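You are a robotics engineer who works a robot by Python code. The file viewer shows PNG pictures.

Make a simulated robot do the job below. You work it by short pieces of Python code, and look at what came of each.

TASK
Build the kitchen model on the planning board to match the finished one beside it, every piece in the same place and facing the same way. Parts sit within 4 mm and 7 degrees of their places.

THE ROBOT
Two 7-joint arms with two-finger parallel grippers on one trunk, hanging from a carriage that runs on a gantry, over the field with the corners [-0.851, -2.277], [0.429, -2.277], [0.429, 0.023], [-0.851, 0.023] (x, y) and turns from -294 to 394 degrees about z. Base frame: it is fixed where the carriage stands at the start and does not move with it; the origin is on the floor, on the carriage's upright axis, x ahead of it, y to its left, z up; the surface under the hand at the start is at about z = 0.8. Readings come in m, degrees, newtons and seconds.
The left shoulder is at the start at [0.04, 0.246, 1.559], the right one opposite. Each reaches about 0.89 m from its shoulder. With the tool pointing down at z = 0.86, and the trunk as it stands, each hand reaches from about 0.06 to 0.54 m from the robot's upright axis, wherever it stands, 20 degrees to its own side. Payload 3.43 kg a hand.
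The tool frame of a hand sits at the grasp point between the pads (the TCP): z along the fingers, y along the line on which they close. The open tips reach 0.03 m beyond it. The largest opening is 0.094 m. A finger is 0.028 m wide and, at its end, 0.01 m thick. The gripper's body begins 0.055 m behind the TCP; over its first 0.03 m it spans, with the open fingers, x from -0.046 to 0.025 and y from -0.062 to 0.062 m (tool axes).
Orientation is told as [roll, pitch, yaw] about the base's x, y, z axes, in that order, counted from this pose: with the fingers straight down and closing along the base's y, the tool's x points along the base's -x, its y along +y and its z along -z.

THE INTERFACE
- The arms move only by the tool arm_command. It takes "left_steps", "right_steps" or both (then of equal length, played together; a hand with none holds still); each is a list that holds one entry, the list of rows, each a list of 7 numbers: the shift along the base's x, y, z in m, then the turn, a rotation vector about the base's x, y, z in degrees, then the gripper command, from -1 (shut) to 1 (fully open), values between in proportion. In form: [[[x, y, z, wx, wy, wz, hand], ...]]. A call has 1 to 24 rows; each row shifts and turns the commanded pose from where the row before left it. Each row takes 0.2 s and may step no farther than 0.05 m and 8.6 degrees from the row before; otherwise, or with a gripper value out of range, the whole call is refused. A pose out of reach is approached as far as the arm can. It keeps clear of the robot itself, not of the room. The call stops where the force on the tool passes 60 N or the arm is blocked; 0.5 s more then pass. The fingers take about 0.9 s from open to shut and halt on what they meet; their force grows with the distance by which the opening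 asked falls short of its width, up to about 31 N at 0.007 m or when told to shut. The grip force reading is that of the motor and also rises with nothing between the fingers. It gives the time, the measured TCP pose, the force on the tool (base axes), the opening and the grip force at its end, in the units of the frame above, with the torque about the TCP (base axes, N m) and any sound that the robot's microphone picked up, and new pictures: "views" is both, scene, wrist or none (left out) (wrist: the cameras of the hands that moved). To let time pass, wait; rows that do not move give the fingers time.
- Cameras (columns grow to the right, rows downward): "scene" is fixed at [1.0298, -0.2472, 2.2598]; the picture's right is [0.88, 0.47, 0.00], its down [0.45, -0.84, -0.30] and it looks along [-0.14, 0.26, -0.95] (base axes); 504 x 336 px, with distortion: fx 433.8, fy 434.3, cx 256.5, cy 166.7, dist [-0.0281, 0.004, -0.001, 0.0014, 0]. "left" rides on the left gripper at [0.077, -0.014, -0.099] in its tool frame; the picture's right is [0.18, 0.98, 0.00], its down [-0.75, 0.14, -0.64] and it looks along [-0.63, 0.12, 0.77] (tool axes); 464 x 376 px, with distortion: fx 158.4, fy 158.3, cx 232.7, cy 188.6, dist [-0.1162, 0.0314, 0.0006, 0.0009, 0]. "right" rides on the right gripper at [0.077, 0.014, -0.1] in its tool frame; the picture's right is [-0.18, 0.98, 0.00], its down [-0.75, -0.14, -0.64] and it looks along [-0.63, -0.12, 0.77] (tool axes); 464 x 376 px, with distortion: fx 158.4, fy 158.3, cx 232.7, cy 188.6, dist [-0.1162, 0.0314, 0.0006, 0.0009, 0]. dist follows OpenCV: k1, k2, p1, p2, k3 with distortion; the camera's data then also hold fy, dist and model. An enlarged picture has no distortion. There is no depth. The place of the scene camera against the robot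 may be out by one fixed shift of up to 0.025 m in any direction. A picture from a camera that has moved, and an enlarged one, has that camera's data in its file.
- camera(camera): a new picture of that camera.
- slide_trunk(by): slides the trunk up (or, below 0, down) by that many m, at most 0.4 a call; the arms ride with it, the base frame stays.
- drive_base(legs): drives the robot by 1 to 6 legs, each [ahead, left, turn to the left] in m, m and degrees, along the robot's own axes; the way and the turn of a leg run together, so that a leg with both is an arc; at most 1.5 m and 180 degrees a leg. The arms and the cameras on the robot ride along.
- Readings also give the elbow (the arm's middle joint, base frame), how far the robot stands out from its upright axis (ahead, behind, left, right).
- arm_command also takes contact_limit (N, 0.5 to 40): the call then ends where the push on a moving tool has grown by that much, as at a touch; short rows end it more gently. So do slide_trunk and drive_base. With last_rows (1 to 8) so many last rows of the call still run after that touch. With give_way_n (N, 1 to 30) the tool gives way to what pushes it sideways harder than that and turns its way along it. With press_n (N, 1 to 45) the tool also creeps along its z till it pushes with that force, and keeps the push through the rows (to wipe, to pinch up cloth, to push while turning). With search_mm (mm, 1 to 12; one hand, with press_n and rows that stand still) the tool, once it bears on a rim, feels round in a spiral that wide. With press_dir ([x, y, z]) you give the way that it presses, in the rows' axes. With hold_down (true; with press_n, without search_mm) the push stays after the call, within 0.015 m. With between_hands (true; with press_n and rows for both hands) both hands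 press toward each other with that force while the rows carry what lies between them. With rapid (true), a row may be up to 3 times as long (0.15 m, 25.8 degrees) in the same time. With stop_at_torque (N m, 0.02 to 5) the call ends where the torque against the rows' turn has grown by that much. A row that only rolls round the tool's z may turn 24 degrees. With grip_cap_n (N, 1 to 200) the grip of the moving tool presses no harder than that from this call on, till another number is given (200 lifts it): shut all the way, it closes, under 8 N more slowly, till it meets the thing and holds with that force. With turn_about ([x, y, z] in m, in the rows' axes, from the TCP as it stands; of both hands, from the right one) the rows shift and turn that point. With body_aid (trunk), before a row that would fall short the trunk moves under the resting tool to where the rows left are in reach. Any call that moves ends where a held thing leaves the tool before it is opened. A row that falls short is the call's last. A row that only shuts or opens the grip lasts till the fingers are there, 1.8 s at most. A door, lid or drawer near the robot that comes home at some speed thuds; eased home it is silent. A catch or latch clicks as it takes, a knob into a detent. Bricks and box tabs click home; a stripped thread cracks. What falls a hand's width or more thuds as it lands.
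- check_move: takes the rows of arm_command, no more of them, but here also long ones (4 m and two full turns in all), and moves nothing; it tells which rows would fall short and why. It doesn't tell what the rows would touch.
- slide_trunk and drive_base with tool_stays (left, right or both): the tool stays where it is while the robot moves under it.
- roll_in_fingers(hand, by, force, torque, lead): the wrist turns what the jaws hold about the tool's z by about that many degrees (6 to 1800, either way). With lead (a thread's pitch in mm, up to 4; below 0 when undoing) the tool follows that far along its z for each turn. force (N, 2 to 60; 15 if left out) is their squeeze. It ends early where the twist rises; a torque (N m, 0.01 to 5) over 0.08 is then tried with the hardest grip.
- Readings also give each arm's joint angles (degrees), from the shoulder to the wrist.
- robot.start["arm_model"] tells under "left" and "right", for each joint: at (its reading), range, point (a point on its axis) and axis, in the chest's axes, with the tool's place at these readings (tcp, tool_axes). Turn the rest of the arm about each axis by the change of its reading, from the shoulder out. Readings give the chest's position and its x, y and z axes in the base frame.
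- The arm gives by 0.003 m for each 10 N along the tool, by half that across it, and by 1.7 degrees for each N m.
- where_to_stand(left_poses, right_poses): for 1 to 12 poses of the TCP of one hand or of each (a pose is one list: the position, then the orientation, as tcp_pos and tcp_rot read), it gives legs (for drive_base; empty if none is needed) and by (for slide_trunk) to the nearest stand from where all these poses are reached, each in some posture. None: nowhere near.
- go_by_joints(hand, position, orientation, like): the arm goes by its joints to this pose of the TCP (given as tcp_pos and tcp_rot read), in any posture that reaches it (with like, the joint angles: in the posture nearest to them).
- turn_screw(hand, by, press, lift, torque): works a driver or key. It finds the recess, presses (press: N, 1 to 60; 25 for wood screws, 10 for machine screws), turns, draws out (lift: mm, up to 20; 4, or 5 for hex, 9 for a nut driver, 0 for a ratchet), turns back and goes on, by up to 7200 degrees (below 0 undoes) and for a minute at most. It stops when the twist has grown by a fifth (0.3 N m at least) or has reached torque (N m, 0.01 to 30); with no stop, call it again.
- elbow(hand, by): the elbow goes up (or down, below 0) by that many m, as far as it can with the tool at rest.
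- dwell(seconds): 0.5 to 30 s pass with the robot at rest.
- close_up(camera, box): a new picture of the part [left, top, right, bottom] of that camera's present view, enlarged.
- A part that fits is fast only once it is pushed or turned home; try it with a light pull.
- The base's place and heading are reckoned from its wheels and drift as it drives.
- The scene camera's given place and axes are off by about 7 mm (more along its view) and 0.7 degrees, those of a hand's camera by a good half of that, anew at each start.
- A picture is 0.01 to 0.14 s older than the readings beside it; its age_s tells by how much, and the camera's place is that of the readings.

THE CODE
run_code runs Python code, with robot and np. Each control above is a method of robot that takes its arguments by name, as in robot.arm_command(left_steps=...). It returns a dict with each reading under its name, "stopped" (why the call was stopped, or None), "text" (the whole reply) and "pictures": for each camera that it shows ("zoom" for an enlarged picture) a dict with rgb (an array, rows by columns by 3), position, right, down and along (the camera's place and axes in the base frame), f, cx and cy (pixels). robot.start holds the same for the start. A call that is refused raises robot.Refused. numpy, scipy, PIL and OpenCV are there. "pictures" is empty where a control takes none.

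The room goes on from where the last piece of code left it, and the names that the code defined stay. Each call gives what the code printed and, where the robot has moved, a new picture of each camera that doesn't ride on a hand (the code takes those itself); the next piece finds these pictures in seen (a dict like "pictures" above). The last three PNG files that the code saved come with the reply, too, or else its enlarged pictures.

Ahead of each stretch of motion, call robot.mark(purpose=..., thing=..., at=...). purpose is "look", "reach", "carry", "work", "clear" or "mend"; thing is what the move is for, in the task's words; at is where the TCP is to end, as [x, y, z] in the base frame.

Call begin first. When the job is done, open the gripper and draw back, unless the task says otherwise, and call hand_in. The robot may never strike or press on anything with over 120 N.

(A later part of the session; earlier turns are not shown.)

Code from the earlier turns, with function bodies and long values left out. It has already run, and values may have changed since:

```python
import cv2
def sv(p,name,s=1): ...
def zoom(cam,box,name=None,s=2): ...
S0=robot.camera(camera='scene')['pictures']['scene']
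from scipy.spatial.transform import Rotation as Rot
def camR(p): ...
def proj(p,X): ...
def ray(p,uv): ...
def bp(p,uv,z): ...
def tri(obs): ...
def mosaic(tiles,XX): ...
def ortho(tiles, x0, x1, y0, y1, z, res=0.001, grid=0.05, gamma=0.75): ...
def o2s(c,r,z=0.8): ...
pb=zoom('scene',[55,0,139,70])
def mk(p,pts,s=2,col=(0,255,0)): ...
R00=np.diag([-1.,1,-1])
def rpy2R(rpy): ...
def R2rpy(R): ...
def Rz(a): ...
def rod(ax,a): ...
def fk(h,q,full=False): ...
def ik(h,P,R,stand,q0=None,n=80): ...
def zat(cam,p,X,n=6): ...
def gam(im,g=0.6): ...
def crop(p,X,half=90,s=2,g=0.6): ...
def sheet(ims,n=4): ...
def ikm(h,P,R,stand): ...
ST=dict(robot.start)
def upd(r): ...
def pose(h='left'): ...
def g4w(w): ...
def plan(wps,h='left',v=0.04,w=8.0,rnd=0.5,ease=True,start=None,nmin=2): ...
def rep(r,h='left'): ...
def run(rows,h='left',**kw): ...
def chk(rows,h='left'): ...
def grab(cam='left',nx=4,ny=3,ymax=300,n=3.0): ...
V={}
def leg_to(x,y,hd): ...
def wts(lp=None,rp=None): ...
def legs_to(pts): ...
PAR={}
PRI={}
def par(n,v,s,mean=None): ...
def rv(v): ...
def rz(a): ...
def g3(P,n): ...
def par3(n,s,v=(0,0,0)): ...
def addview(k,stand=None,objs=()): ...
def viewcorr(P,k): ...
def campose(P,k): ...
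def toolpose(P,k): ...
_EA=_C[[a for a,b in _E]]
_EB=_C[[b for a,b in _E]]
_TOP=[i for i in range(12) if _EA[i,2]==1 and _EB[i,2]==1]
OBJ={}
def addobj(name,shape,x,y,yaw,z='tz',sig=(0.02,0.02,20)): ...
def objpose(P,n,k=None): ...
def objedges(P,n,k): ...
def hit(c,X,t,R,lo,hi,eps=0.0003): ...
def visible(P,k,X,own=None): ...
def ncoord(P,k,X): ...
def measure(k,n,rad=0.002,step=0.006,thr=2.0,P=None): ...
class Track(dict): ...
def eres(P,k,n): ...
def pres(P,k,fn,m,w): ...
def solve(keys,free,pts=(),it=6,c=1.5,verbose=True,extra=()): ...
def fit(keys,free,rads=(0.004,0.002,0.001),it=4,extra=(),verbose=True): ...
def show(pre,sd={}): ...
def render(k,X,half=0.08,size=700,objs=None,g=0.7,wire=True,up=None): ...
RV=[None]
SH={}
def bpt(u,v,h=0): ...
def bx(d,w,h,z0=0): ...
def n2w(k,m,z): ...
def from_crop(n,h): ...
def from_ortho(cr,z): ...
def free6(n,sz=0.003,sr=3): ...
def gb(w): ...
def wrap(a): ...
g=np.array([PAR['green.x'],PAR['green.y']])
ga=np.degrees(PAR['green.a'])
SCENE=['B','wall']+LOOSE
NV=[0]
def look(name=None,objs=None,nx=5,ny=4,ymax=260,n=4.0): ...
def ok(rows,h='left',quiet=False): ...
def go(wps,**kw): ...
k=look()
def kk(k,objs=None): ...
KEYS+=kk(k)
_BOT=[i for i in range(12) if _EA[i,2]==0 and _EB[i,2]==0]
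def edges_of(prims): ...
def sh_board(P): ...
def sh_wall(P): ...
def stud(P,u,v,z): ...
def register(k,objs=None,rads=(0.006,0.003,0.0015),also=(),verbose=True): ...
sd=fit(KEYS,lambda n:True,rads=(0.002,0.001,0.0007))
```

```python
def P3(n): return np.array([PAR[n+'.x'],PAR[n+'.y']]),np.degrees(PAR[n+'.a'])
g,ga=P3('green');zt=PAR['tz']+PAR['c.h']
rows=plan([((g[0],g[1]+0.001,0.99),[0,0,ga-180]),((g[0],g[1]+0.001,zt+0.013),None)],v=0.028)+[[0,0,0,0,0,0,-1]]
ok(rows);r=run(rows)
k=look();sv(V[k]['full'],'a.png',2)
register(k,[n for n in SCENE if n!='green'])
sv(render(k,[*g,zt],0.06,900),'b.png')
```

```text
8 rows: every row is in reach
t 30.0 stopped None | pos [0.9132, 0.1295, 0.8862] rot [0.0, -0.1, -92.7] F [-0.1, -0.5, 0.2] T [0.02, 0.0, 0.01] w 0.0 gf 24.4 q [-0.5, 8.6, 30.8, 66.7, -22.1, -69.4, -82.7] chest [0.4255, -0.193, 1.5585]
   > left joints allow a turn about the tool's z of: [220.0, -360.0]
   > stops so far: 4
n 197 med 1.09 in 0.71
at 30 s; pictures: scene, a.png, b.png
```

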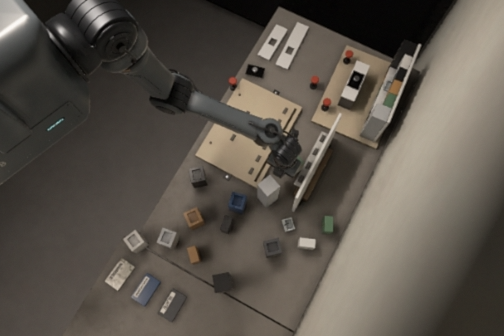

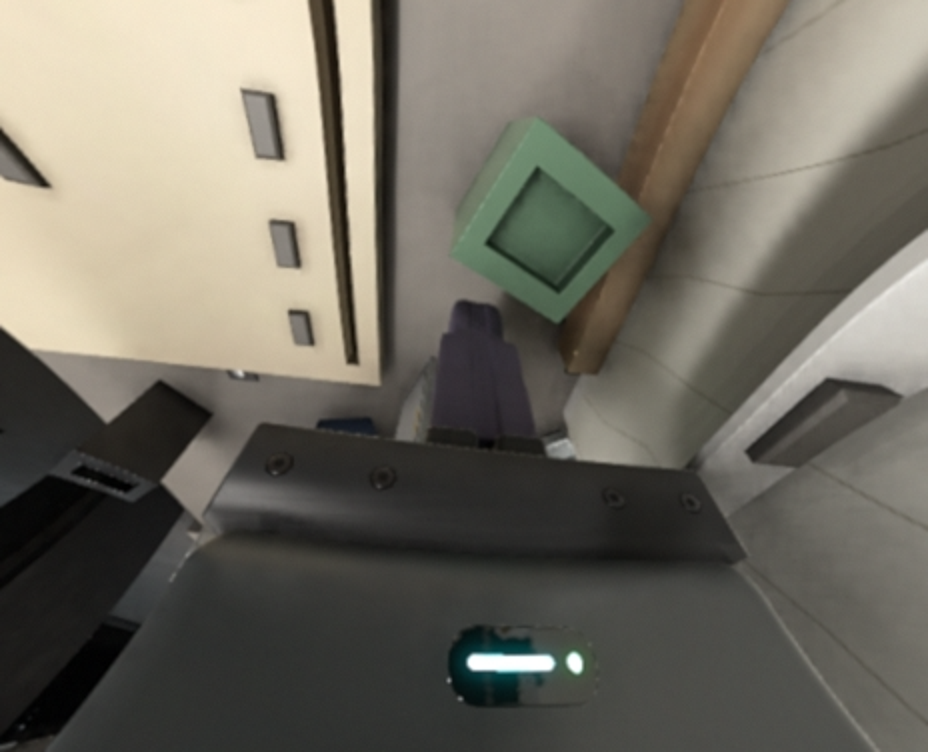

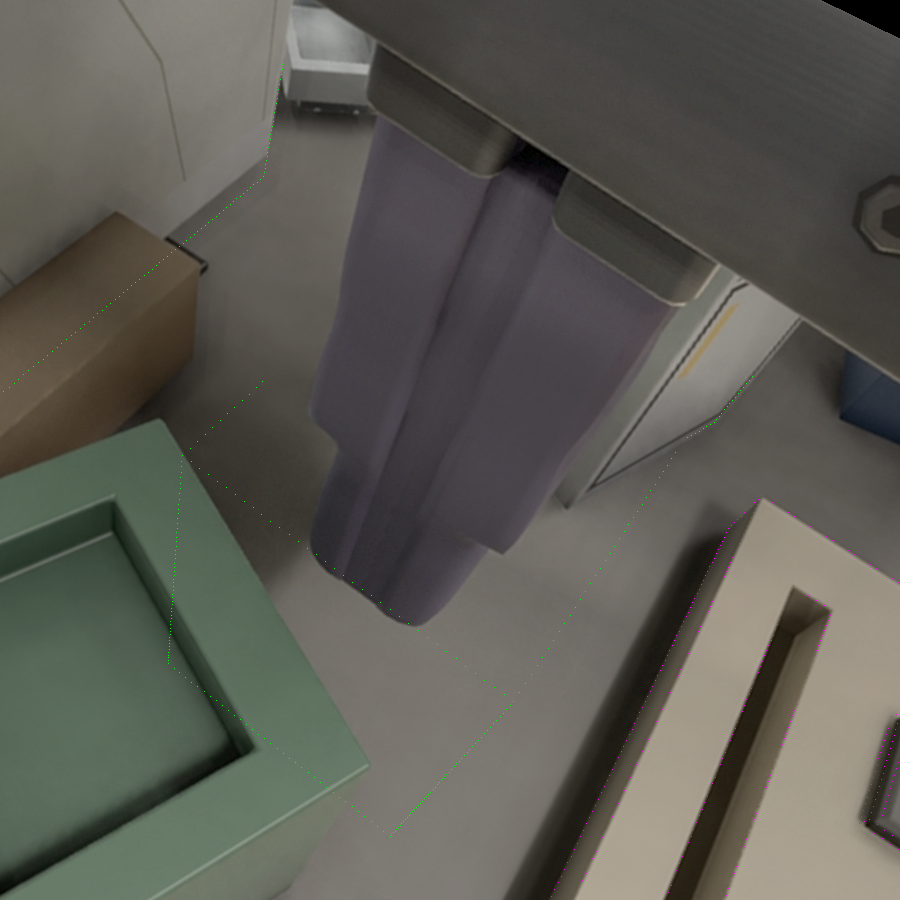

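```python
def sgrab(name,pts,objs):
    p=robot.camera(camera='scene')['pictures']['scene'];ts=[]
    for X in pts:
        c,R=campose(PAR,'s0');Xn=V['s0']['p0']+((np.array(X)-c)@R.T)@V['s0']['R0'];ts.append(zat('scene',p,Xn))
    V[name]={'full':p,'tiles':ts,'cam':'scene'};addview(name,None,objs);return name
SCENE=[n for n in SCENE if n!='green'];V[k]['objs']=list(SCENE)
for n in PAR:
    if n.startswith(k+'.'): PAR[n]=0
register(k,['B','wall','oven'],rads=(0.004,0.002,0.001));show(k)
sgrab('s1',[[0.91,0.13,0.87],[0.91,0.2,0.87],[0.91,0.05,0.87]],SCENE)
sv(render('s1',[0.92,0.12,0.87],0.11,900),'a.png');sv(render(k,[0.92,0.13,0.85],0.11,900),'b.png')
print(r['text'])
```

```text
n 177 med 0.96 in 0.79
v3.t0=-1.10  v3.t1=0.72  v3.t2=-1.11  v3.r0=0.20  v3.r1=0.01  v3.r2=-0.16
t: 30.0
left_tcp_pos: [0.9132, 0.1295, 0.8862]
left_tcp_rot: [0.0, -0.1, -92.7]
left_ft_force: [-0.1, -0.5, 0.2]
left_ft_torque: [0.02, 0.0, 0.01]
left_grip_width: 0.0
left_grip_force: 24.4
left_joint angles: [-0.5, 8.6, 30.8, 66.7, -22.1, -69.4, -82.7]
left_elbow: [0.5948, 0.0774, 1.2279]
right_tcp_pos: [0.4906, -0.7164, 1.1215]
right_tcp_rot: [-0.1, -0.2, -55.1]
right_ft_force: [-0.5, -0.3, -0.4]
right_ft_torque: [-0.01, 0.0, 0.01]
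right_grip_width: 0.0938
right_grip_force: 0.0
right_joint angles: [35.5, 94.8, -76.2, 121.1, -52.0, -16.2, 146.3]
right_elbow: [0.2674, -0.7598, 1.5607]
left joints allow a turn about the tool's z of: [220.0, -360.0]
trunk travel left (down, up): [-0.712, 0.069]
robot x, y, heading: [0.4279, -0.1982, -20.2]
stands out: [0.401, 0.094, 0.568, 0.654]
chest position: [0.4255, -0.193, 1.5585]
chest axes: [[0.939, -0.3439, 0.0], [0.3439, 0.939, 0.0], [0.0, 0.0, 1.0]]
stops so far: 4
at 30 s; pictures: a.png, b.png
```

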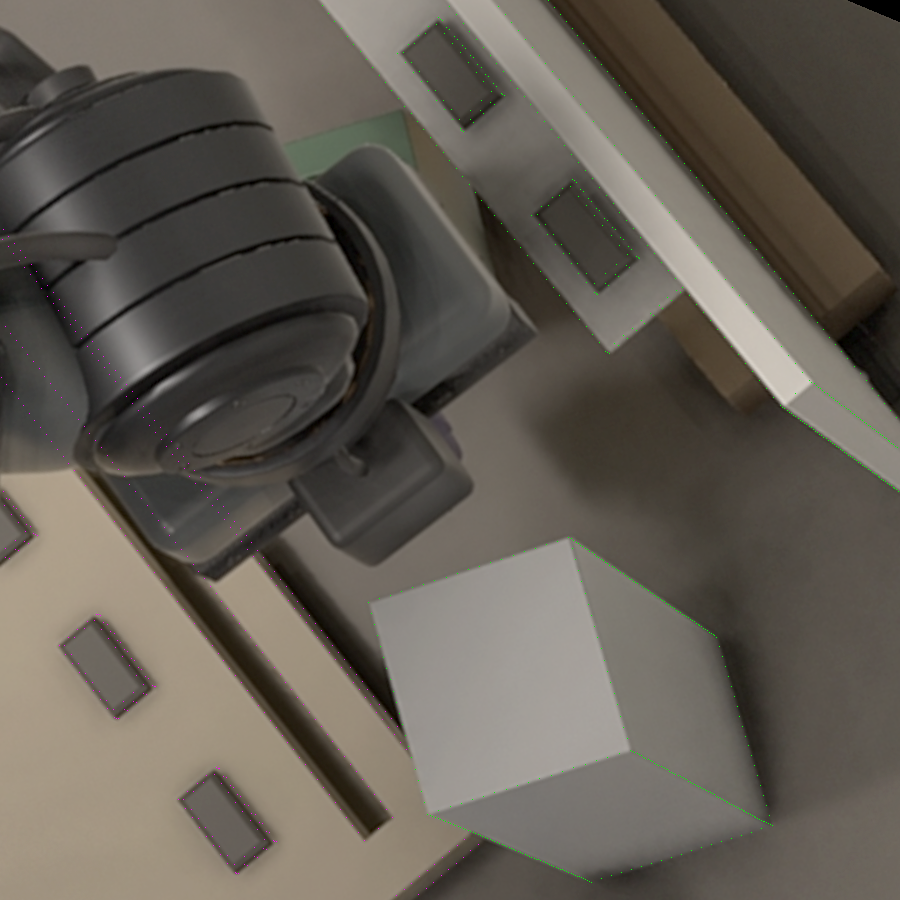

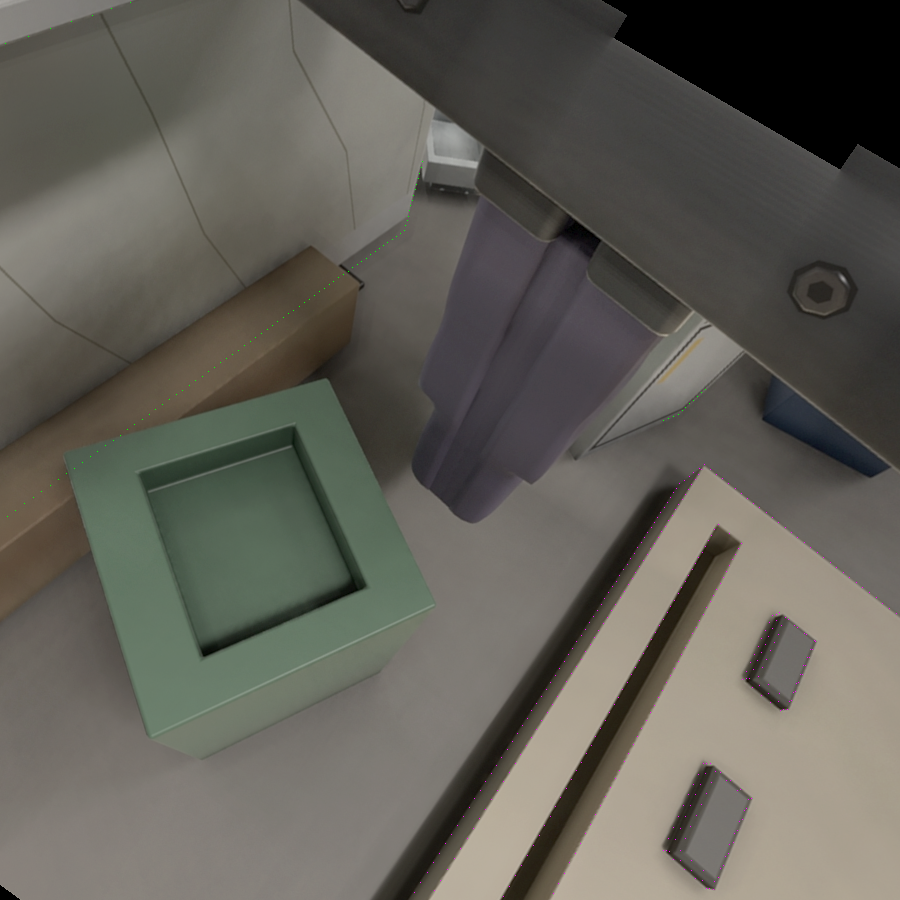

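```python
X=bp(RV[0],[(66,458),(328,379),(434,604),(153,738)],PAR['tz']+PAR['c.h']);e=np.roll(X,-1,0)-X
print(X.mean(0),np.linalg.norm(e,axis=1),np.degrees(np.arctan2(e[:,1],e[:,0])))
X2=bp(RV[0],[(140,472),(295,427),(366,587),(203,657)],PAR['tz']+PAR['c.h']);print(np.linalg.norm(np.roll(X2,-1,0)-X2,axis=1))
def toolview(k,c,half=0.04,size=600,ys=None):
    t,R=toolpose(PAR,k);im=render(k,t+R@np.array(c),half,size,wire=False,up=-R[:,2]);w=V[k]['w']/2
    for y in (ys or (-w,w)):
        for z in (-0.02,-0.01,0,0.01,0.02,0.03):
            for x in (-0.014,0,0.014):
                u=proj(RV[0],t+R@np.array([x,y,z]));cv2.drawMarker(im,(int(u[0]),int(u[1])),(255,255,0) if z==0 else (0,255,0) if x>0 else (255,0,0) if x<0 else (0,200,255),0,7,1)
    return im
sv(sheet([toolview('l3',[0,0.047,0.01]),toolview('l3',[0,-0.047,0.01]),toolview('v3',[0,0,0.01]),toolview('v2',[0,0.032,0.01]),toolview('v2',[0,-0.032,0.01])],3),'a.png')
```

```text
[0.9314 0.1818 0.875 ] [0.0479 0.0493 0.0472 0.0489] [-113.5571  154.8649   65.9711  -24.2999]
[0.0278 0.0337 0.0278 0.0342]
at 30 s; pictures: a.png
```

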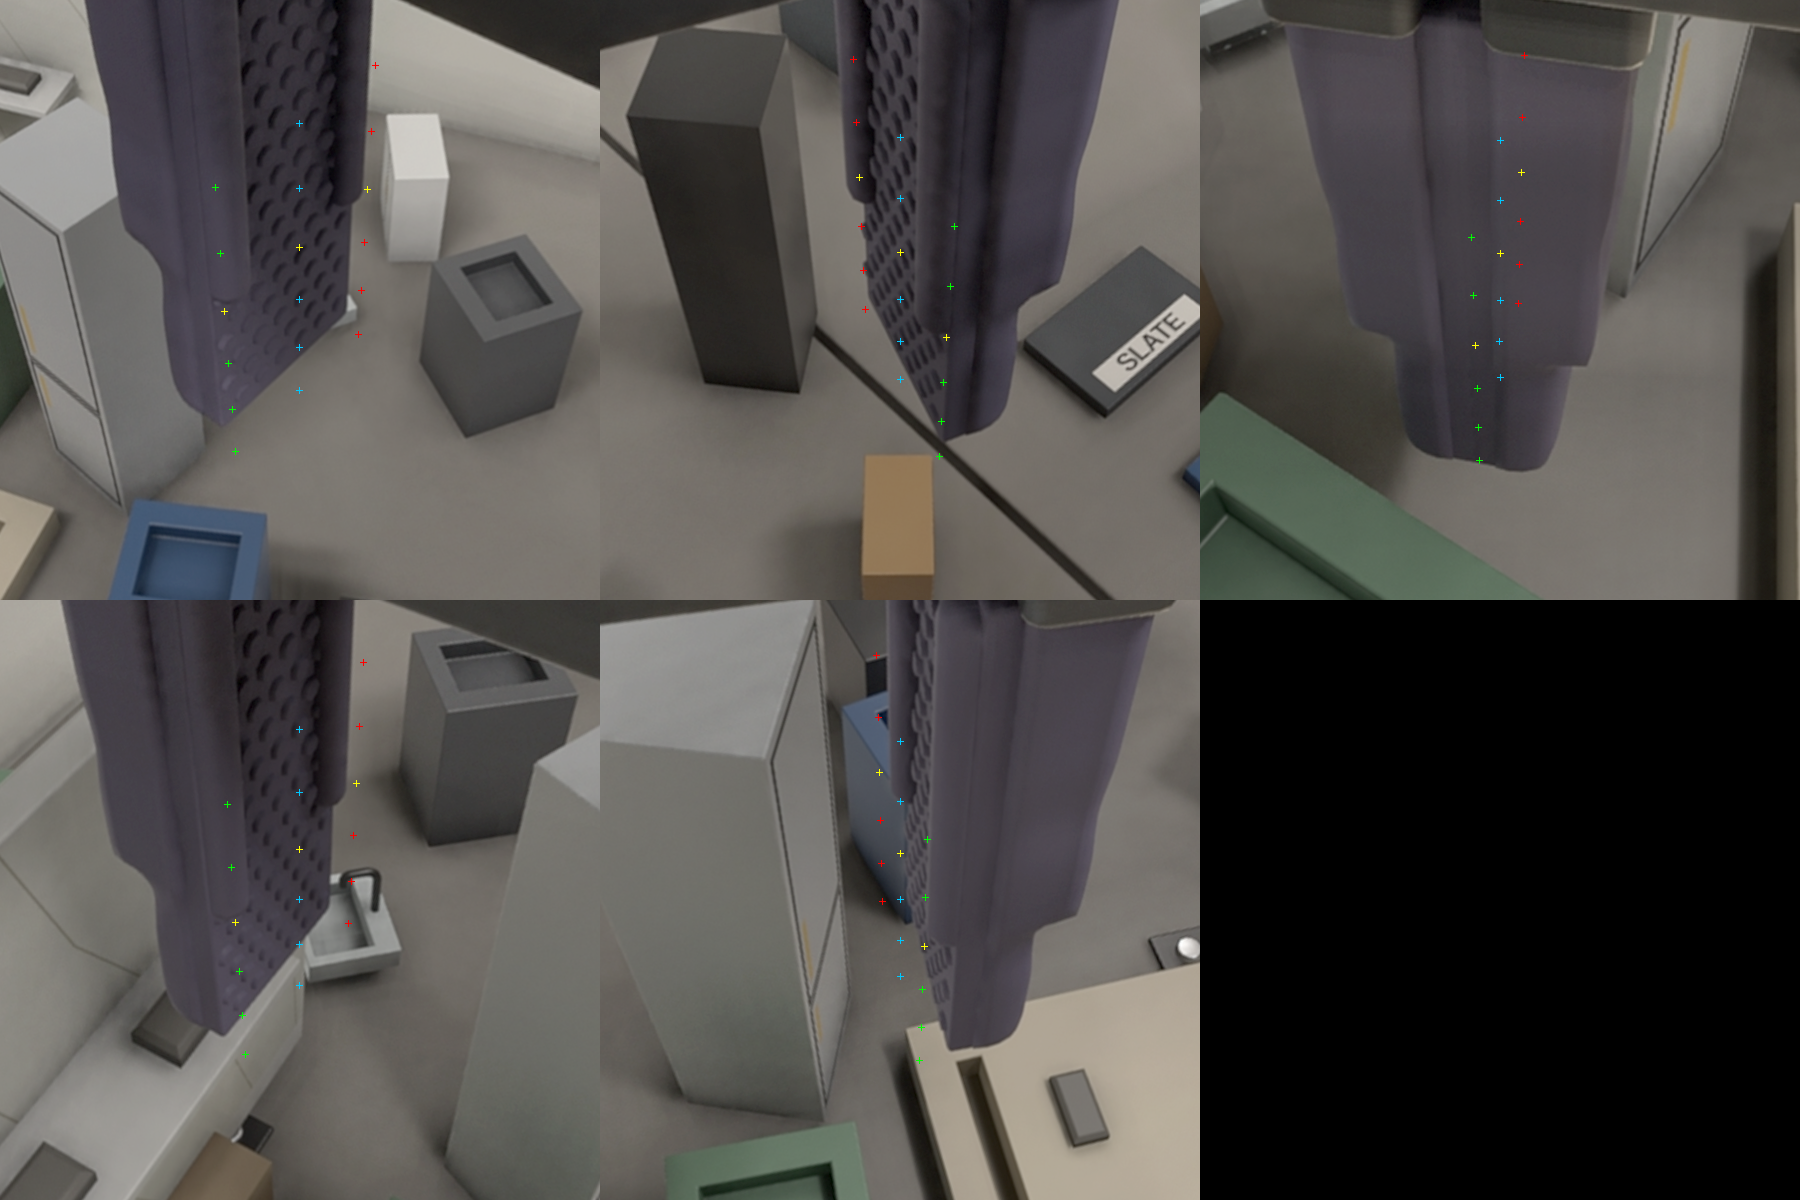

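```python
def toolray(k,c,uv):
    toolview(k,c);t,R=toolpose(PAR,k);return (RV[0]['position']-t)@R,ray(RV[0],uv)[0]@R
obs={'near':[('l3',1,(222,425)),('l3',-1,(347,440)),('v2',1,(224,435)),('v2',-1,(352,450))],'far':[('l3',1,(352,297)),('l3',-1,(268,298)),('v2',1,(329,307))],
     'railnear':[('l3',1,(232,300)),('v2',1,(235,318)),('l3',-1,(335,343)),('v2',-1,(345,345))],'railfar':[('l3',1,(350,205)),('l3',-1,(260,202)),('v2',1,(333,206)),('v2',-1,(305,203))]}
for n,ob in obs.items():
    for kx,s,uv in ob:
        w={'l3':0.047,'v2':0.032}[kx];o,d=toolray(kx,[0,s*w,0.01],uv)
        print(n,kx,s,'cam',o,[np.round(1000*(o+d*(x-o[0])/d[0]-[0,s*w,0]),1) for x in ((0.014,0.010) if 'near' in n else (-0.014,-0.010))])
for uv in [(252,458),(302,466),(280,463)]:
    o,d=toolray('v3',[0,0,0.01],uv);print([np.round(1000*(o+d*(x-o[0])/d[0]),1) for x in (0.014,0.01)])
pz=zoom('right',[140,130,330,260]);sv(gam(pz['rgb']),'a.png',2)
ps=zat('scene',S0,[0.28,0.19,1.12]);
sv(gam(pb['rgb'][100:320,140:400]),'b.png',4)
```

```text
near l3 1 cam [ 0.0743 -0.0154 -0.0993] [array([14. ,  2.3, 25.7]), array([10. ,  6.6, 34. ])]
near l3 -1 cam [ 0.0743 -0.0154 -0.0993] [array([14. , -1.1, 25.8]), array([10. , -3.3, 34.1])]
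near v2 1 cam [ 0.0756 -0.0167 -0.0995] [array([14. ,  3.7, 28. ]), array([10. ,  7.1, 36.3])]
near v2 -1 cam [ 0.0756 -0.0167 -0.0995] [array([14. , -4.7, 28.6]), array([10. , -6. , 36.9])]
far l3 1 cam [ 0.0743 -0.0154 -0.0993] [array([-14. ,   1.6,  22.6]), array([-10. ,  -1.3,  17.1])]
far l3 -1 cam [ 0.0743 -0.0154 -0.0993] [array([-14. ,  -0.6,  27.2]), array([-10. ,   0.9,  21.5])]
far v2 1 cam [ 0.0756 -0.0167 -0.0995] [array([-14. ,   3.7,  28.5]), array([-10. ,   1.3,  22.7])]
railnear l3 1 cam [ 0.0743 -0.0154 -0.0993] [array([14. , -1.3, -3. ]), array([10. ,  2.7,  3.3])]
railnear v2 1 cam [ 0.0756 -0.0167 -0.0995] [array([14. ,  0.1, -0.9]), array([10. ,  3.3,  5.5])]
railnear l3 -1 cam [ 0.0743 -0.0154 -0.0993] [array([14. ,  1.5,  0.3]), array([10. , -0.5,  6.9])]
railnear v2 -1 cam [ 0.0756 -0.0167 -0.0995] [array([14. , -2.6,  0.5]), array([10. , -3.7,  7. ])]
railfar l3 1 cam [ 0.0743 -0.0154 -0.0993] [array([-14. ,   2.8,   4.5]), array([-10. ,  -0.2,  -0.2])]
railfar l3 -1 cam [ 0.0743 -0.0154 -0.0993] [array([-14. ,  -0. ,   4.9]), array([-10. ,   1.4,   0.2])]
railfar v2 1 cam [ 0.0756 -0.0167 -0.0995] [array([-14. ,   3.6,   6.1]), array([-10. ,   1.2,   1.4])]
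railfar v2 -1 cam [ 0.0756 -0.0167 -0.0995] [array([-14. ,  -3.5,   7. ]), array([-10. ,  -2.7,   2.3])]
[array([14. ,  4.1, 30.7]), array([10. ,  5.3, 39.1])]
[array([14. , -3.2, 30.3]), array([10. , -2.4, 38.5])]
[array([14. , -0. , 30.6]), array([10. ,  1. , 38.9])]
at 30 s; pictures: a.png, b.png
```

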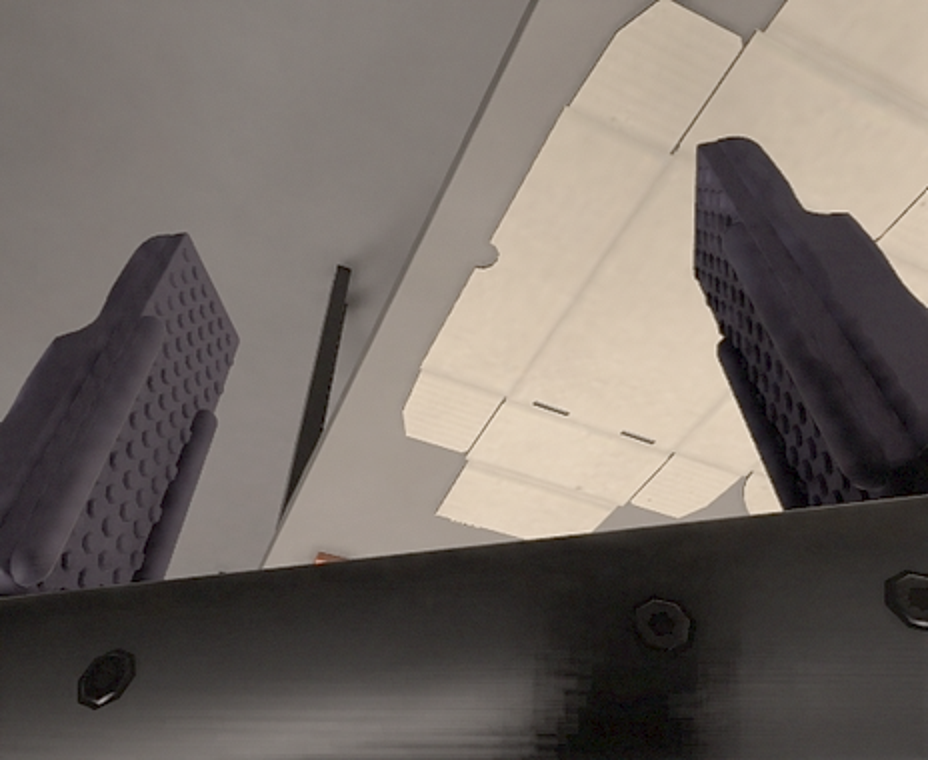

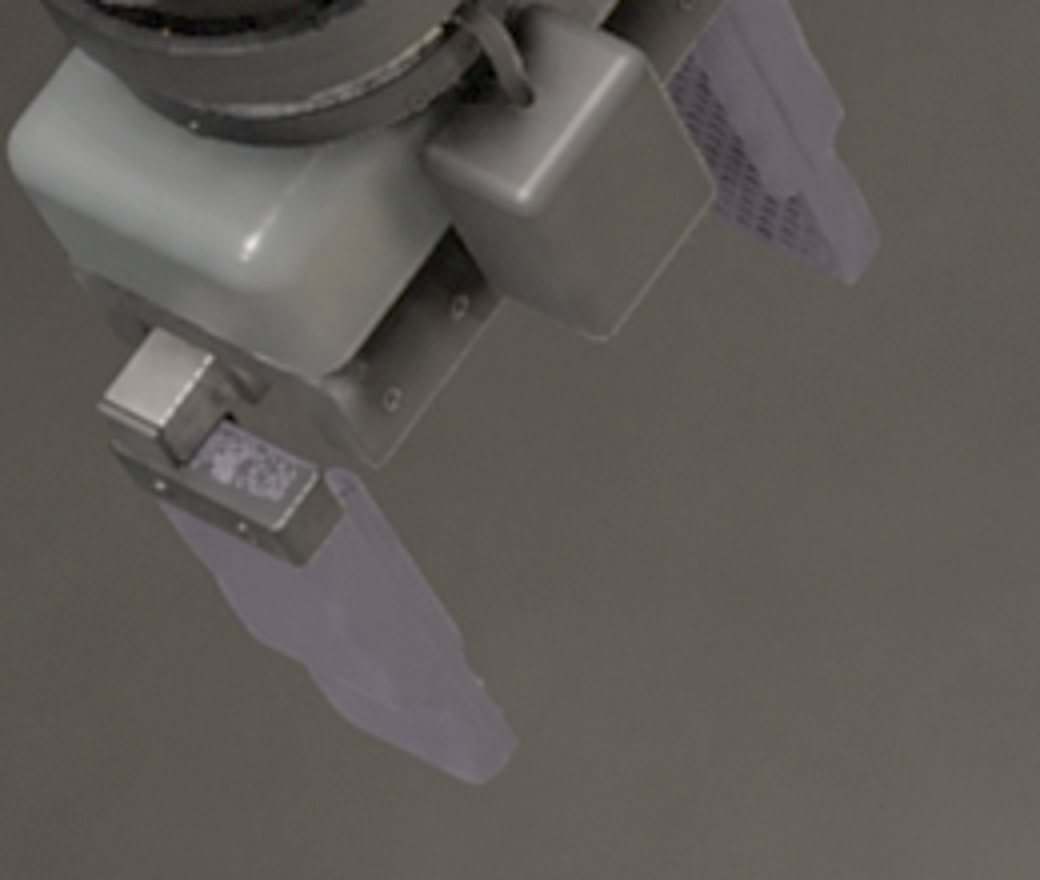

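```python
# nominal camera in the tool frame, from all left views
_t=[];_r=[]
for q in('l0','l1','l2','l3','v1','v2','v3'):
    p,R=V[q]['pose'];_t.append((V[q]['full']['position']-p)@R);_r.append(camR(V[q]['full'])@R)
print(np.array(_t)*1000)
HT=np.array([0.077,-0.014,-0.099]);HT=np.clip(np.mean(_t,0),HT-0.0005,HT+0.0005);HR=Rot.from_matrix(np.array(_r)).mean().as_matrix();print(HT,HR)
def fixpose(q):
    Rt=camR(V[q]['full']).T@HR;V[q]['pose']=(np.array(V[q]['full']['position'])-Rt@HT,Rt)
for q in('l0','l1','l2','l3','v1','v2','v3'): fixpose(q)
def look(name=None,objs=None,nx=5,ny=4,ymax=260,n=4.0):
    NV[0]+=1;k=name or 'v%d'%NV[0];V[k]=grab('left',nx,ny,ymax,n);fixpose(k);addview(k,None,objs or SCENE);return k
addobj('green2','base',0.9314,0.1818,65.5);SCENE.append('green2');V['v3']['objs']=list(SCENE)
register('v3',['B','wall','oven','green2'],rads=(0.003,0.0015,0.0008),also=('green2.',));KEYS+=kk('v3',['B','wall','oven','green2'])
sd=solve(KEYS,lambda n:True);show(('tz','B.','left','green2','v3','b.p'),sd)
def toolR(yaw,lean=0):
    # lean>0 tips the top of the hand toward the camera side
    return Rz(yaw)@Rot.from_euler('y',-lean,degrees=True).as_matrix()@R00
def grasp_pose(n,yawoff,ztop,depth,lean=0,dx=0):
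    c,a=P3(n);R=toolR(a+yawoff,lean);side=Rz(a+yawoff)@np.array([-1.,0,0])
    patch=np.array([c[0],c[1],ztop-depth/2])+side*dx
    return patch-R[:,2]*(0.03-depth/2),R
Pg,Rg=grasp_pose('green2',-90,PAR['tz']+PAR['c.h'],0.029,20);print(Pg,R2rpy(Rg))
pre=Pg-Rg[:,2]*0.05
rows=plan([((0.905,0.137,0.918),toolR(-88),-0.8),((0.9,0.165,0.935),toolR(-55,8),0),(pre,Rg,g4w(0.066))],v=0.03,rnd=0.4);ok(rows)
```

```text
[[  76.5     -13.9     -98.1   ]
 [  77.79    -13.4821  -99.    ]
 [  75.9002  -13.5417  -99.4915]
 [  75.4379  -13.3783  -98.5235]
 [  77.4347  -15.371  -100.7   ]
 [  76.7049  -14.6937  -98.6859]
 [  77.7509  -14.0863  -98.6359]]
[ 0.0768 -0.0141 -0.099 ] [[ 0.1839  0.9829  0.0012]
 [-0.7536  0.1418 -0.6419]
 [-0.6311  0.1171  0.7668]]
n 252 med 0.78 in 0.91
n 7360 med 0.39 in 0.95
tz=804.56±2.20  b.p=51.22±0.13  B.x=813.74±1.45  B.y=224.15±1.26  B.a=-0.11±0.21  left.t0=-2.50±1.34  left.t1=1.79±1.51  left.t2=0.70±1.70  left.r0=-0.05±0.04  left.r1=0.12±0.14  left.r2=-0.17±0.17  v3.t0=-0.60±0.49  v3.t1=0.33±0.49  v3.t2=-0.42±0.56  v3.r0=0.08±0.05  v3.r1=0.02±0.05  v3.r2=-0.14±0.05  green2.x=932.00±1.24  green2.y=180.33±0.99  green2.a=65.27±0.23
[0.9272 0.1825 0.8759] [  0.    -20.    -24.729]
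11 rows: every row is in reach
at 30 s; pictures: scene
```

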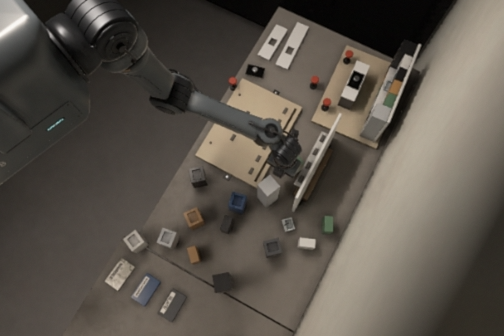

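```python
def boxpts(lo,hi,s=0.005):
    ax=[np.linspace(a,b,max(2,int(np.ceil((b-a)/s))+1)) for a,b in zip(lo,hi)];G=np.stack(np.meshgrid(*ax,indexing='ij'),-1).reshape(-1,3)
    return G[(np.isclose(G,lo)|np.isclose(G,hi)).any(1)]
_an=np.radians(np.arange(0,360,12))
_HB={'plate':boxpts((-0.026,-0.048,-0.115),(0.026,0.048,-0.055)),'led':boxpts((-0.047,-0.018,-0.105),(-0.026,0.018,-0.058)),'cam':boxpts((0.062,-0.032,-0.128),(0.1,0.004,-0.088)),
     'wrist':np.array([[0.05*np.cos(a),0.05*np.sin(a),z] for a in _an for z in np.arange(-0.24,-0.114,0.01)])}
def handpts(w):
    h=w/2;d=dict(_HB)
    f=np.vstack([boxpts((-0.014,h,0.005),(0.014,h+0.010,0.03)),boxpts((-0.014,h,-0.055),(0.014,h+0.016,0.005)),boxpts((-0.02,h,-0.075),(0.02,h+0.017,-0.045))])
    d['f+']=f;d['f-']=f*[1,-1,1];return d
HELD=[None]
def clear(rows,skip=(),start=None,w0=None,held=True,top=4,sub=3):
    p,R=start if start is not None else pose();w=w0 if w0 is not None else ST['left_grip_width'];out={}
    obs=[]
    for n in SCENE:
        if n in skip or n==HELD[0]: continue
        t,Ro=objpose(PAR,n)
        obs+=[(n,t,Ro,np.array(lo),np.array(hi)) for kind,lo,hi in SH[OBJ[n]['shape']](PAR) if kind!='hole']
    obs.append(('table',np.zeros(3),np.eye(3),np.array([0.55,-1,0.7]),np.array([1.2,0.76,PAR['tz']])));obs.append(('roomwall',np.zeros(3),np.eye(3),np.array([1.182,-1,0.7]),np.array([1.3,1,2])))
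    hp=None
    if HELD[0] and held:
        t,Ro=inhand(PAR,HELD[0]);hp=np.vstack([boxpts(lo,hi) for kind,lo,hi in SH[OBJ[HELD[0]]['shape']](PAR) if kind!='hole'])@Ro.T+t
    for i,row in enumerate(rows):
        w1=w if row[6]<=-0.999 else (row[6]+1)*0.047
        for s in np.arange(1,sub+1)/sub:
            pp=p+np.array(row[:3])*s;RR=rv(np.radians(row[3:6])*s)@R;d=handpts(max(w,w1) if s<1 else w1)
            if hp is not None: d['held']=hp
            for part,X in d.items():
                X=X@RR.T+pp;cen=X.mean(0);rad=np.linalg.norm(X-cen,axis=1).max()
                for n,t,Ro,lo,hi in obs:
                    q=(cen-t)@Ro
                    if np.linalg.norm(np.maximum(np.maximum(lo-q,q-hi),0))>rad+0.025: continue
                    q=(X-t)@Ro;e=np.maximum(lo-q,q-hi);ds=(np.linalg.norm(np.maximum(e,0),axis=1)+np.minimum(e.max(1),0)).min()
                    if ds<out.get((n,part),(0.025,))[0]: out[n,part]=(ds,i+1)
        p,R,w=pp,RR,w1
    o=sorted(out.items(),key=lambda a:a[1][0])[:top]
    print('clear:',', '.join('%s/%s %.1f@%d'%(*a,b[0]*1000,b[1]) for a,b in o),'of',len(rows))
    return o[0][1][0] if o else 0.025
clear(rows)
clear(plan([(Pg,Rg)],start=(pre,Rg),v=0.02)[:1]*0+[[*(Pg-pre)/3,0,0,0,g4w(0.066)]]*3,start=(pre,Rg),w0=0.066)
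```

```text
clear: wall/plate 7.9@1, green2/f+ 8.5@2, fridge/led 10.8@1, green2/f- 16.7@1 of 11
clear: green2/f- 9.1@3, green2/f+ 9.1@2, wall/led 12.7@3, wall/plate 16.5@3 of 3
at 30 s; pictures: none, as the robot has not moved
```

```python
robot.mark(purpose='mend',thing='green base unit',at=[float(v) for v in Pg])
r=run(rows)
k=look();register(k,['B','wall'],rads=(0.004,0.002,0.001));sd=fit(kk(k,['green2']),('green2.',),rads=(0.003,0.001));show(('green2',k),sd)
sv(render(k,[0.92,0.18,0.86],0.11,900),'b.png')
```

```text
t 33.0 stopped None | pos [0.9116, 0.1887, 0.9241] rot [0.0, -19.8, -24.8] F [0.3, 0.0, -0.6] T [0.0, -0.02, 0.02] w 0.0694 gf 0.1 q [11.7, -8.5, 74.1, 78.0, -16.1, -68.5, -63.9] chest [0.4251, -0.1918, 1.5574]
   > left joints allow a turn about the tool's z of: [240.0, -360.0]
   > stops so far: 4
n 63 med 0.55 in 0.98
n 55 med 2.0 in 0.51
green2.x=930.04±0.15  green2.y=180.37±0.07  green2.a=66.38±0.16  v4.t0=1.63  v4.t1=0.05  v4.t2=-2.01  v4.r0=-0.70  v4.r1=0.74  v4.r2=-0.22
at 33 s; pictures: scene, b.png
```

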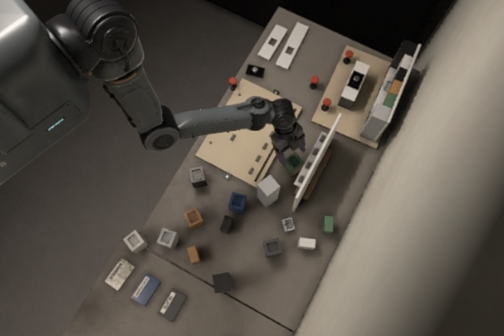

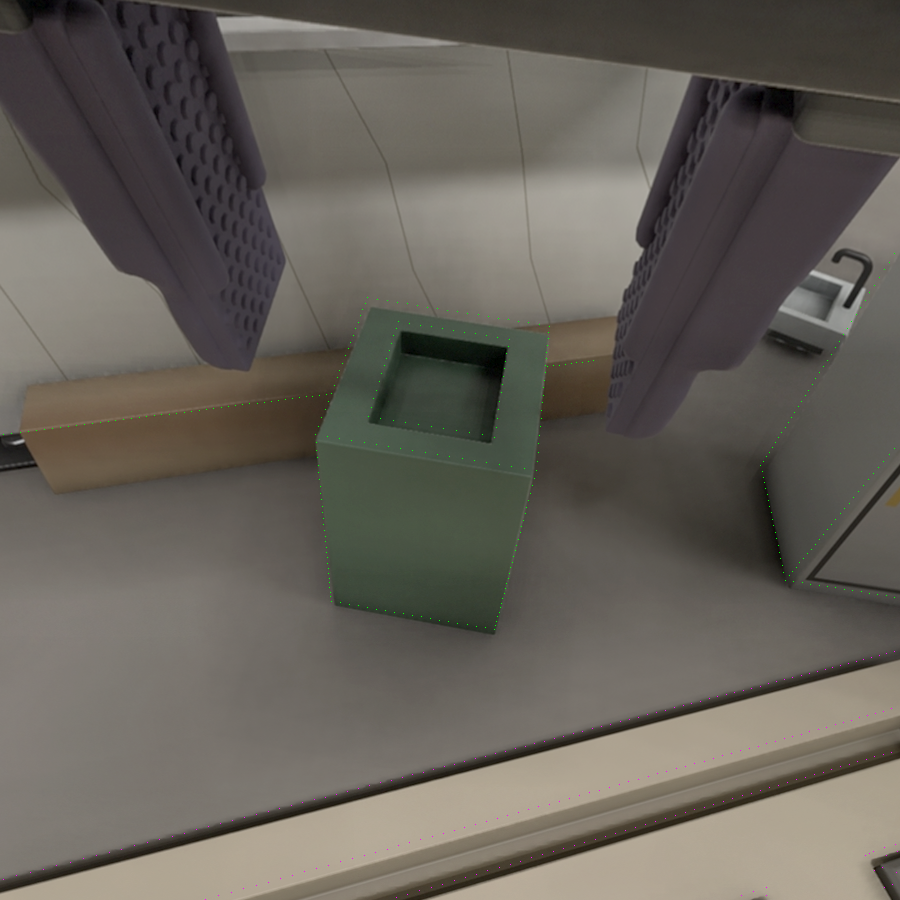

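```python
def reset(k):
    for n in PAR:
        if n.startswith(k+'.'): PAR[n]=PRI[n][0]
solve(kk('v3',['green2']),('green2.',));reset(k)
sv(render(k,[0.92,0.18,0.86],0.13,900),'a.png')
register(k,['green2','fridge'],rads=(0.005,0.003));register(k,rads=(0.002,0.001));show(('green2',k))
sv(render(k,[0.92,0.18,0.86],0.13,900),'b.png')
```

```text
n 82 med 0.52 in 0.95
n 129 med 0.75 in 0.81
n 219 med 0.71 in 0.89
green2.x=932.00  green2.y=180.33  green2.a=65.27  v4.t0=1.65  v4.t1=-0.08  v4.t2=1.59  v4.r0=-0.14  v4.r1=-0.14  v4.r2=-0.38
at 33 s; pictures: a.png, b.png
```

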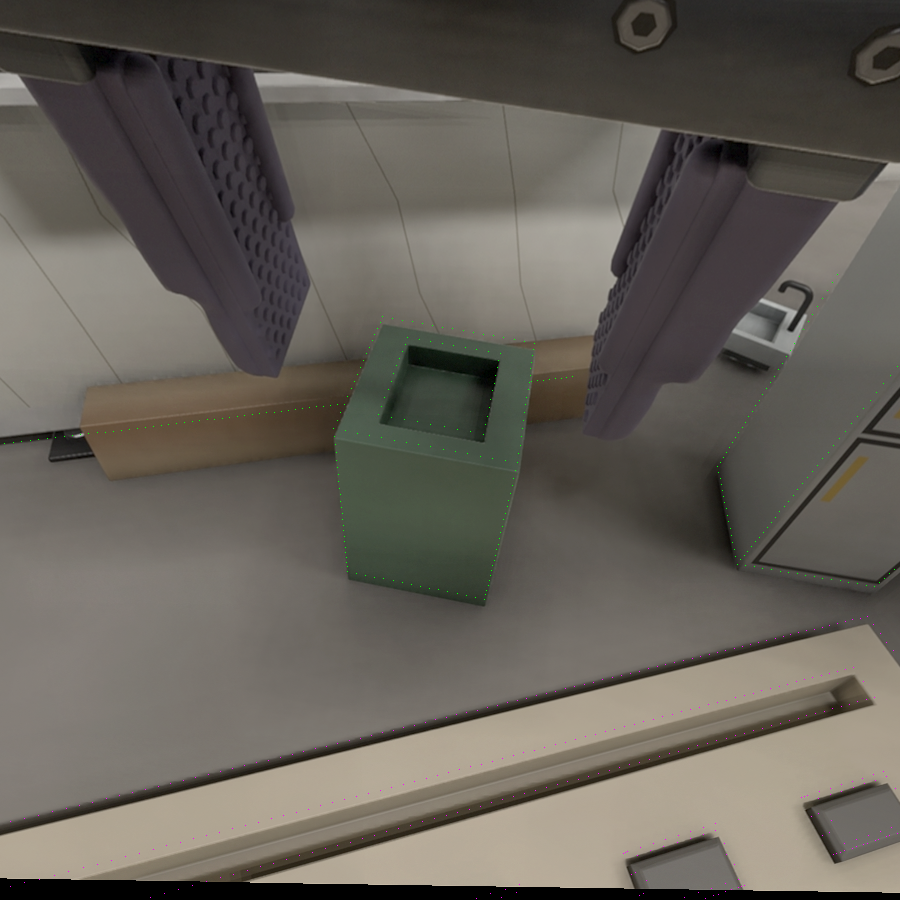

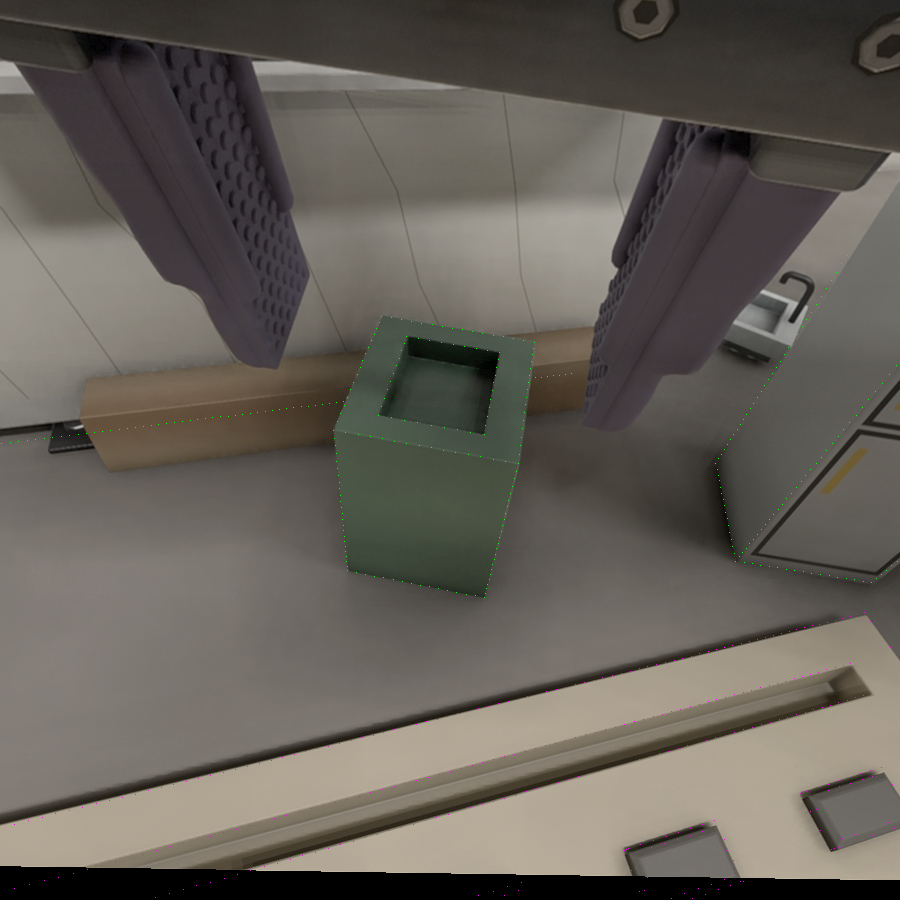

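```python
KEYS+=kk(k,['B','green2','fridge']);sd=solve(KEYS,lambda n:True);show(('tz','B.','left','green2',k,'b.p','c.'),sd)
Pg,Rg=grasp_pose('green2',-90,PAR['tz']+PAR['c.h'],0.029,20)
cur=toolpose(PAR,k);print(cur[0],R2rpy(cur[1]),Pg)
rows=plan([(Pg,Rg)],start=cur,v=0.02);clear(rows,start=cur);ok(rows)
robot.mark(purpose='reach',thing='green base unit',at=[float(v) for v in Pg])
r=run(rows)
k=look();register(k,rads=(0.004,0.002,0.001));show(k)
sv(render(k,[0.92,0.18,0.86],0.11,900),'b.png')
```

```text
n 7536 med 0.4 in 0.95
tz=803.67±1.89  b.p=51.21±0.09  B.x=812.92±0.88  B.y=223.20±0.84  B.a=0.05±0.13  left.t0=-3.41±0.84  left.t1=1.74±1.34  left.t2=1.71±1.39  left.r0=-0.03±0.04  left.r1=0.06±0.09  left.r2=-0.07±0.10  c.d=47.85±0.09  c.w=49.78±0.09  c.h=71.27±0.14  c.pd=28.30±0.06  c.pw=34.20±0.07  green2.x=931.18±0.78  green2.y=179.73±0.69  green2.a=65.42±0.15  v4.t0=0.23±0.60  v4.t1=0.20±0.59  v4.t2=1.08±0.35  v4.r0=-0.05±0.06  v4.r1=-0.13±0.06  v4.r2=-0.23±0.05
[0.9107 0.1899 0.923 ] [  0.1085 -19.9454 -25.0815] [0.9264 0.1819 0.875 ]
clear: green2/f- 8.6@2, green2/f+ 9.1@5, wall/led 12.8@5, wall/plate 16.5@5 of 5
5 rows: every row is in reach
t 35.0 stopped None | pos [0.9268, 0.1805, 0.8747] rot [-0.1, -19.7, -24.4] F [0.8, -0.7, 1.1] T [0.02, 0.0, 0.01] w 0.0665 gf 0.0 q [12.0, -3.8, 70.9, 64.3, -12.8, -59.0, -63.9] chest [0.4251, -0.1918, 1.5574]
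   > left joints allow a turn about the tool's z of: [290.0, -350.0]
   > stops so far: 4
n 201 med 0.61 in 0.92
v5.t0=0.20  v5.t1=-0.55  v5.t2=0.30  v5.r0=-0.05  v5.r1=-0.09  v5.r2=0.01
at 35 s; pictures: scene, b.png
```

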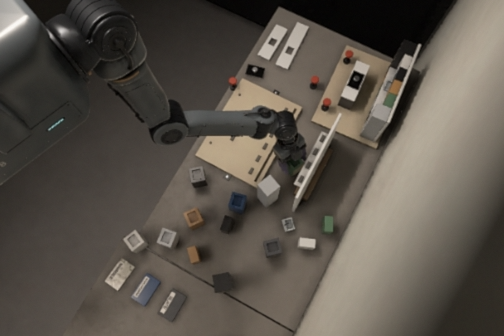

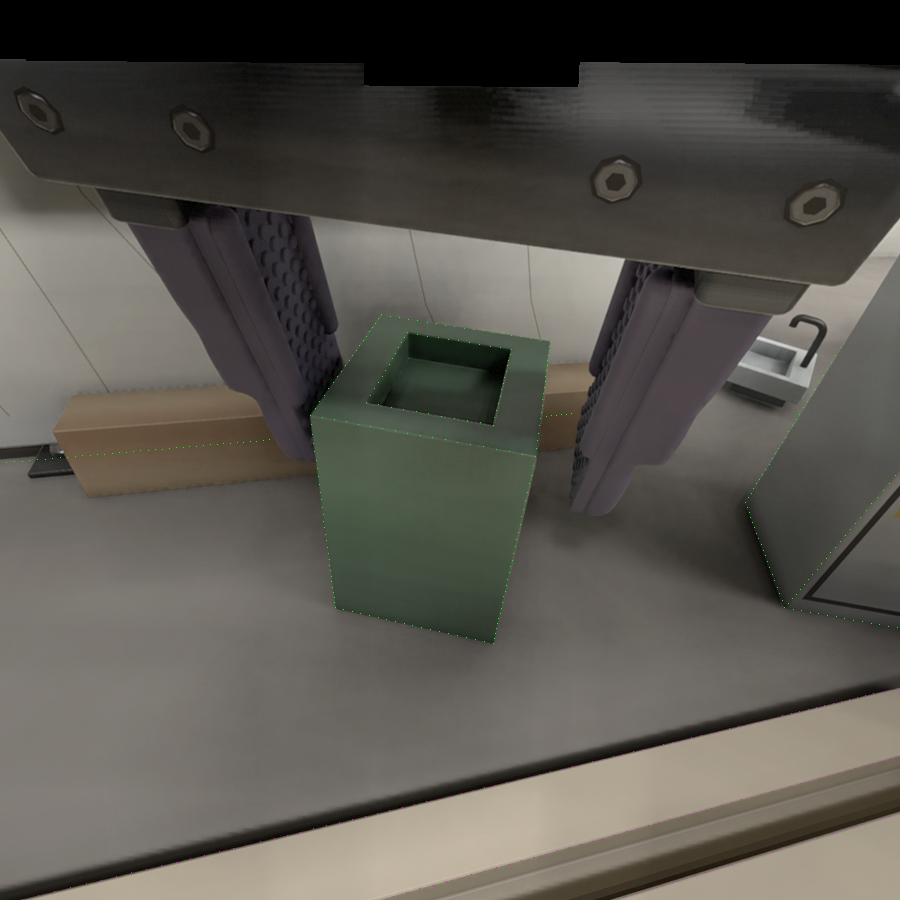

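```python
KEYS+=kk(k,['B','green2','fridge'])
def inhand(P,n):
    t0,R0=OBJ[n]['rel'];return t0+g3(P,n+'.t'),rv(g3(P,n+'.r'))@R0
def attach(n,tp,name=None):
    """n becomes a held thing; tp = tool pose when gripped"""
    h=name or n+'H';t,R=objpose(PAR,n);p,Rt=tp;ref=OBJ[n].get('ref',None)
    OBJ[h]={'shape':OBJ[n]['shape'],'rel':((t-p)@Rt,Rt.T@R)};par3(h+'.t',0.003);par3(h+'.r',np.radians(2))
    def fn(P,k):
        p,Rt=toolpose(P,k) if k else pose();t,R=inhand(P,h);return p+Rt@t,Rt@R
    OBJ[h]['fn']=fn;SCENE.remove(n);SCENE.append(h);HELD[0]=h;return h
kprev=k
r=run([[0,0,0,0,0,0,-1]])
h=attach('green2',toolpose(PAR,kprev))
k=look();register(k,['B','fridge'],rads=(0.002,0.001));sd=fit(kk(k,[h]),(h+'.',),rads=(0.003,0.0015,0.0007));show((h,k),sd)
t,R=inhand(PAR,h);print(t+R@[0,0,PAR['c.h']],R)
sv(render(k,[0.92,0.18,0.86],0.08,900),'b.png')
```

```text
t 36.3 stopped None | pos [0.9267, 0.1807, 0.8747] rot [-0.1, -19.7, -24.3] F [0.4, -0.1, -0.5] T [-0.01, 0.0, 0.03] w 0.0514 gf 30.9 q [12.0, -3.7, 70.9, 64.3, -12.9, -59.0, -63.9] chest [0.4251, -0.1919, 1.5574]
   > left joints allow a turn about the tool's z of: [290.0, -350.0]
   > stops so far: 4
n 80 med 0.61 in 0.92
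n 85 med 0.65 in 0.94
green2H.t0=-0.51±0.07  green2H.t1=-1.62±0.09  green2H.t2=-0.09±0.07  green2H.r0=-0.52±0.10  green2H.r1=0.18±0.05  green2H.r2=-0.88±0.10  v6.t0=-0.08  v6.t1=1.14  v6.t2=-0.02  v6.r0=-0.53  v6.r1=-0.11  v6.r2=-0.06
[-0.0049 -0.0005  0.0012] [[ 0.0112  0.9392 -0.3432]
 [ 0.9999 -0.0127 -0.002 ]
 [-0.0062 -0.3432 -0.9393]]
at 36 s; pictures: scene, b.png
```

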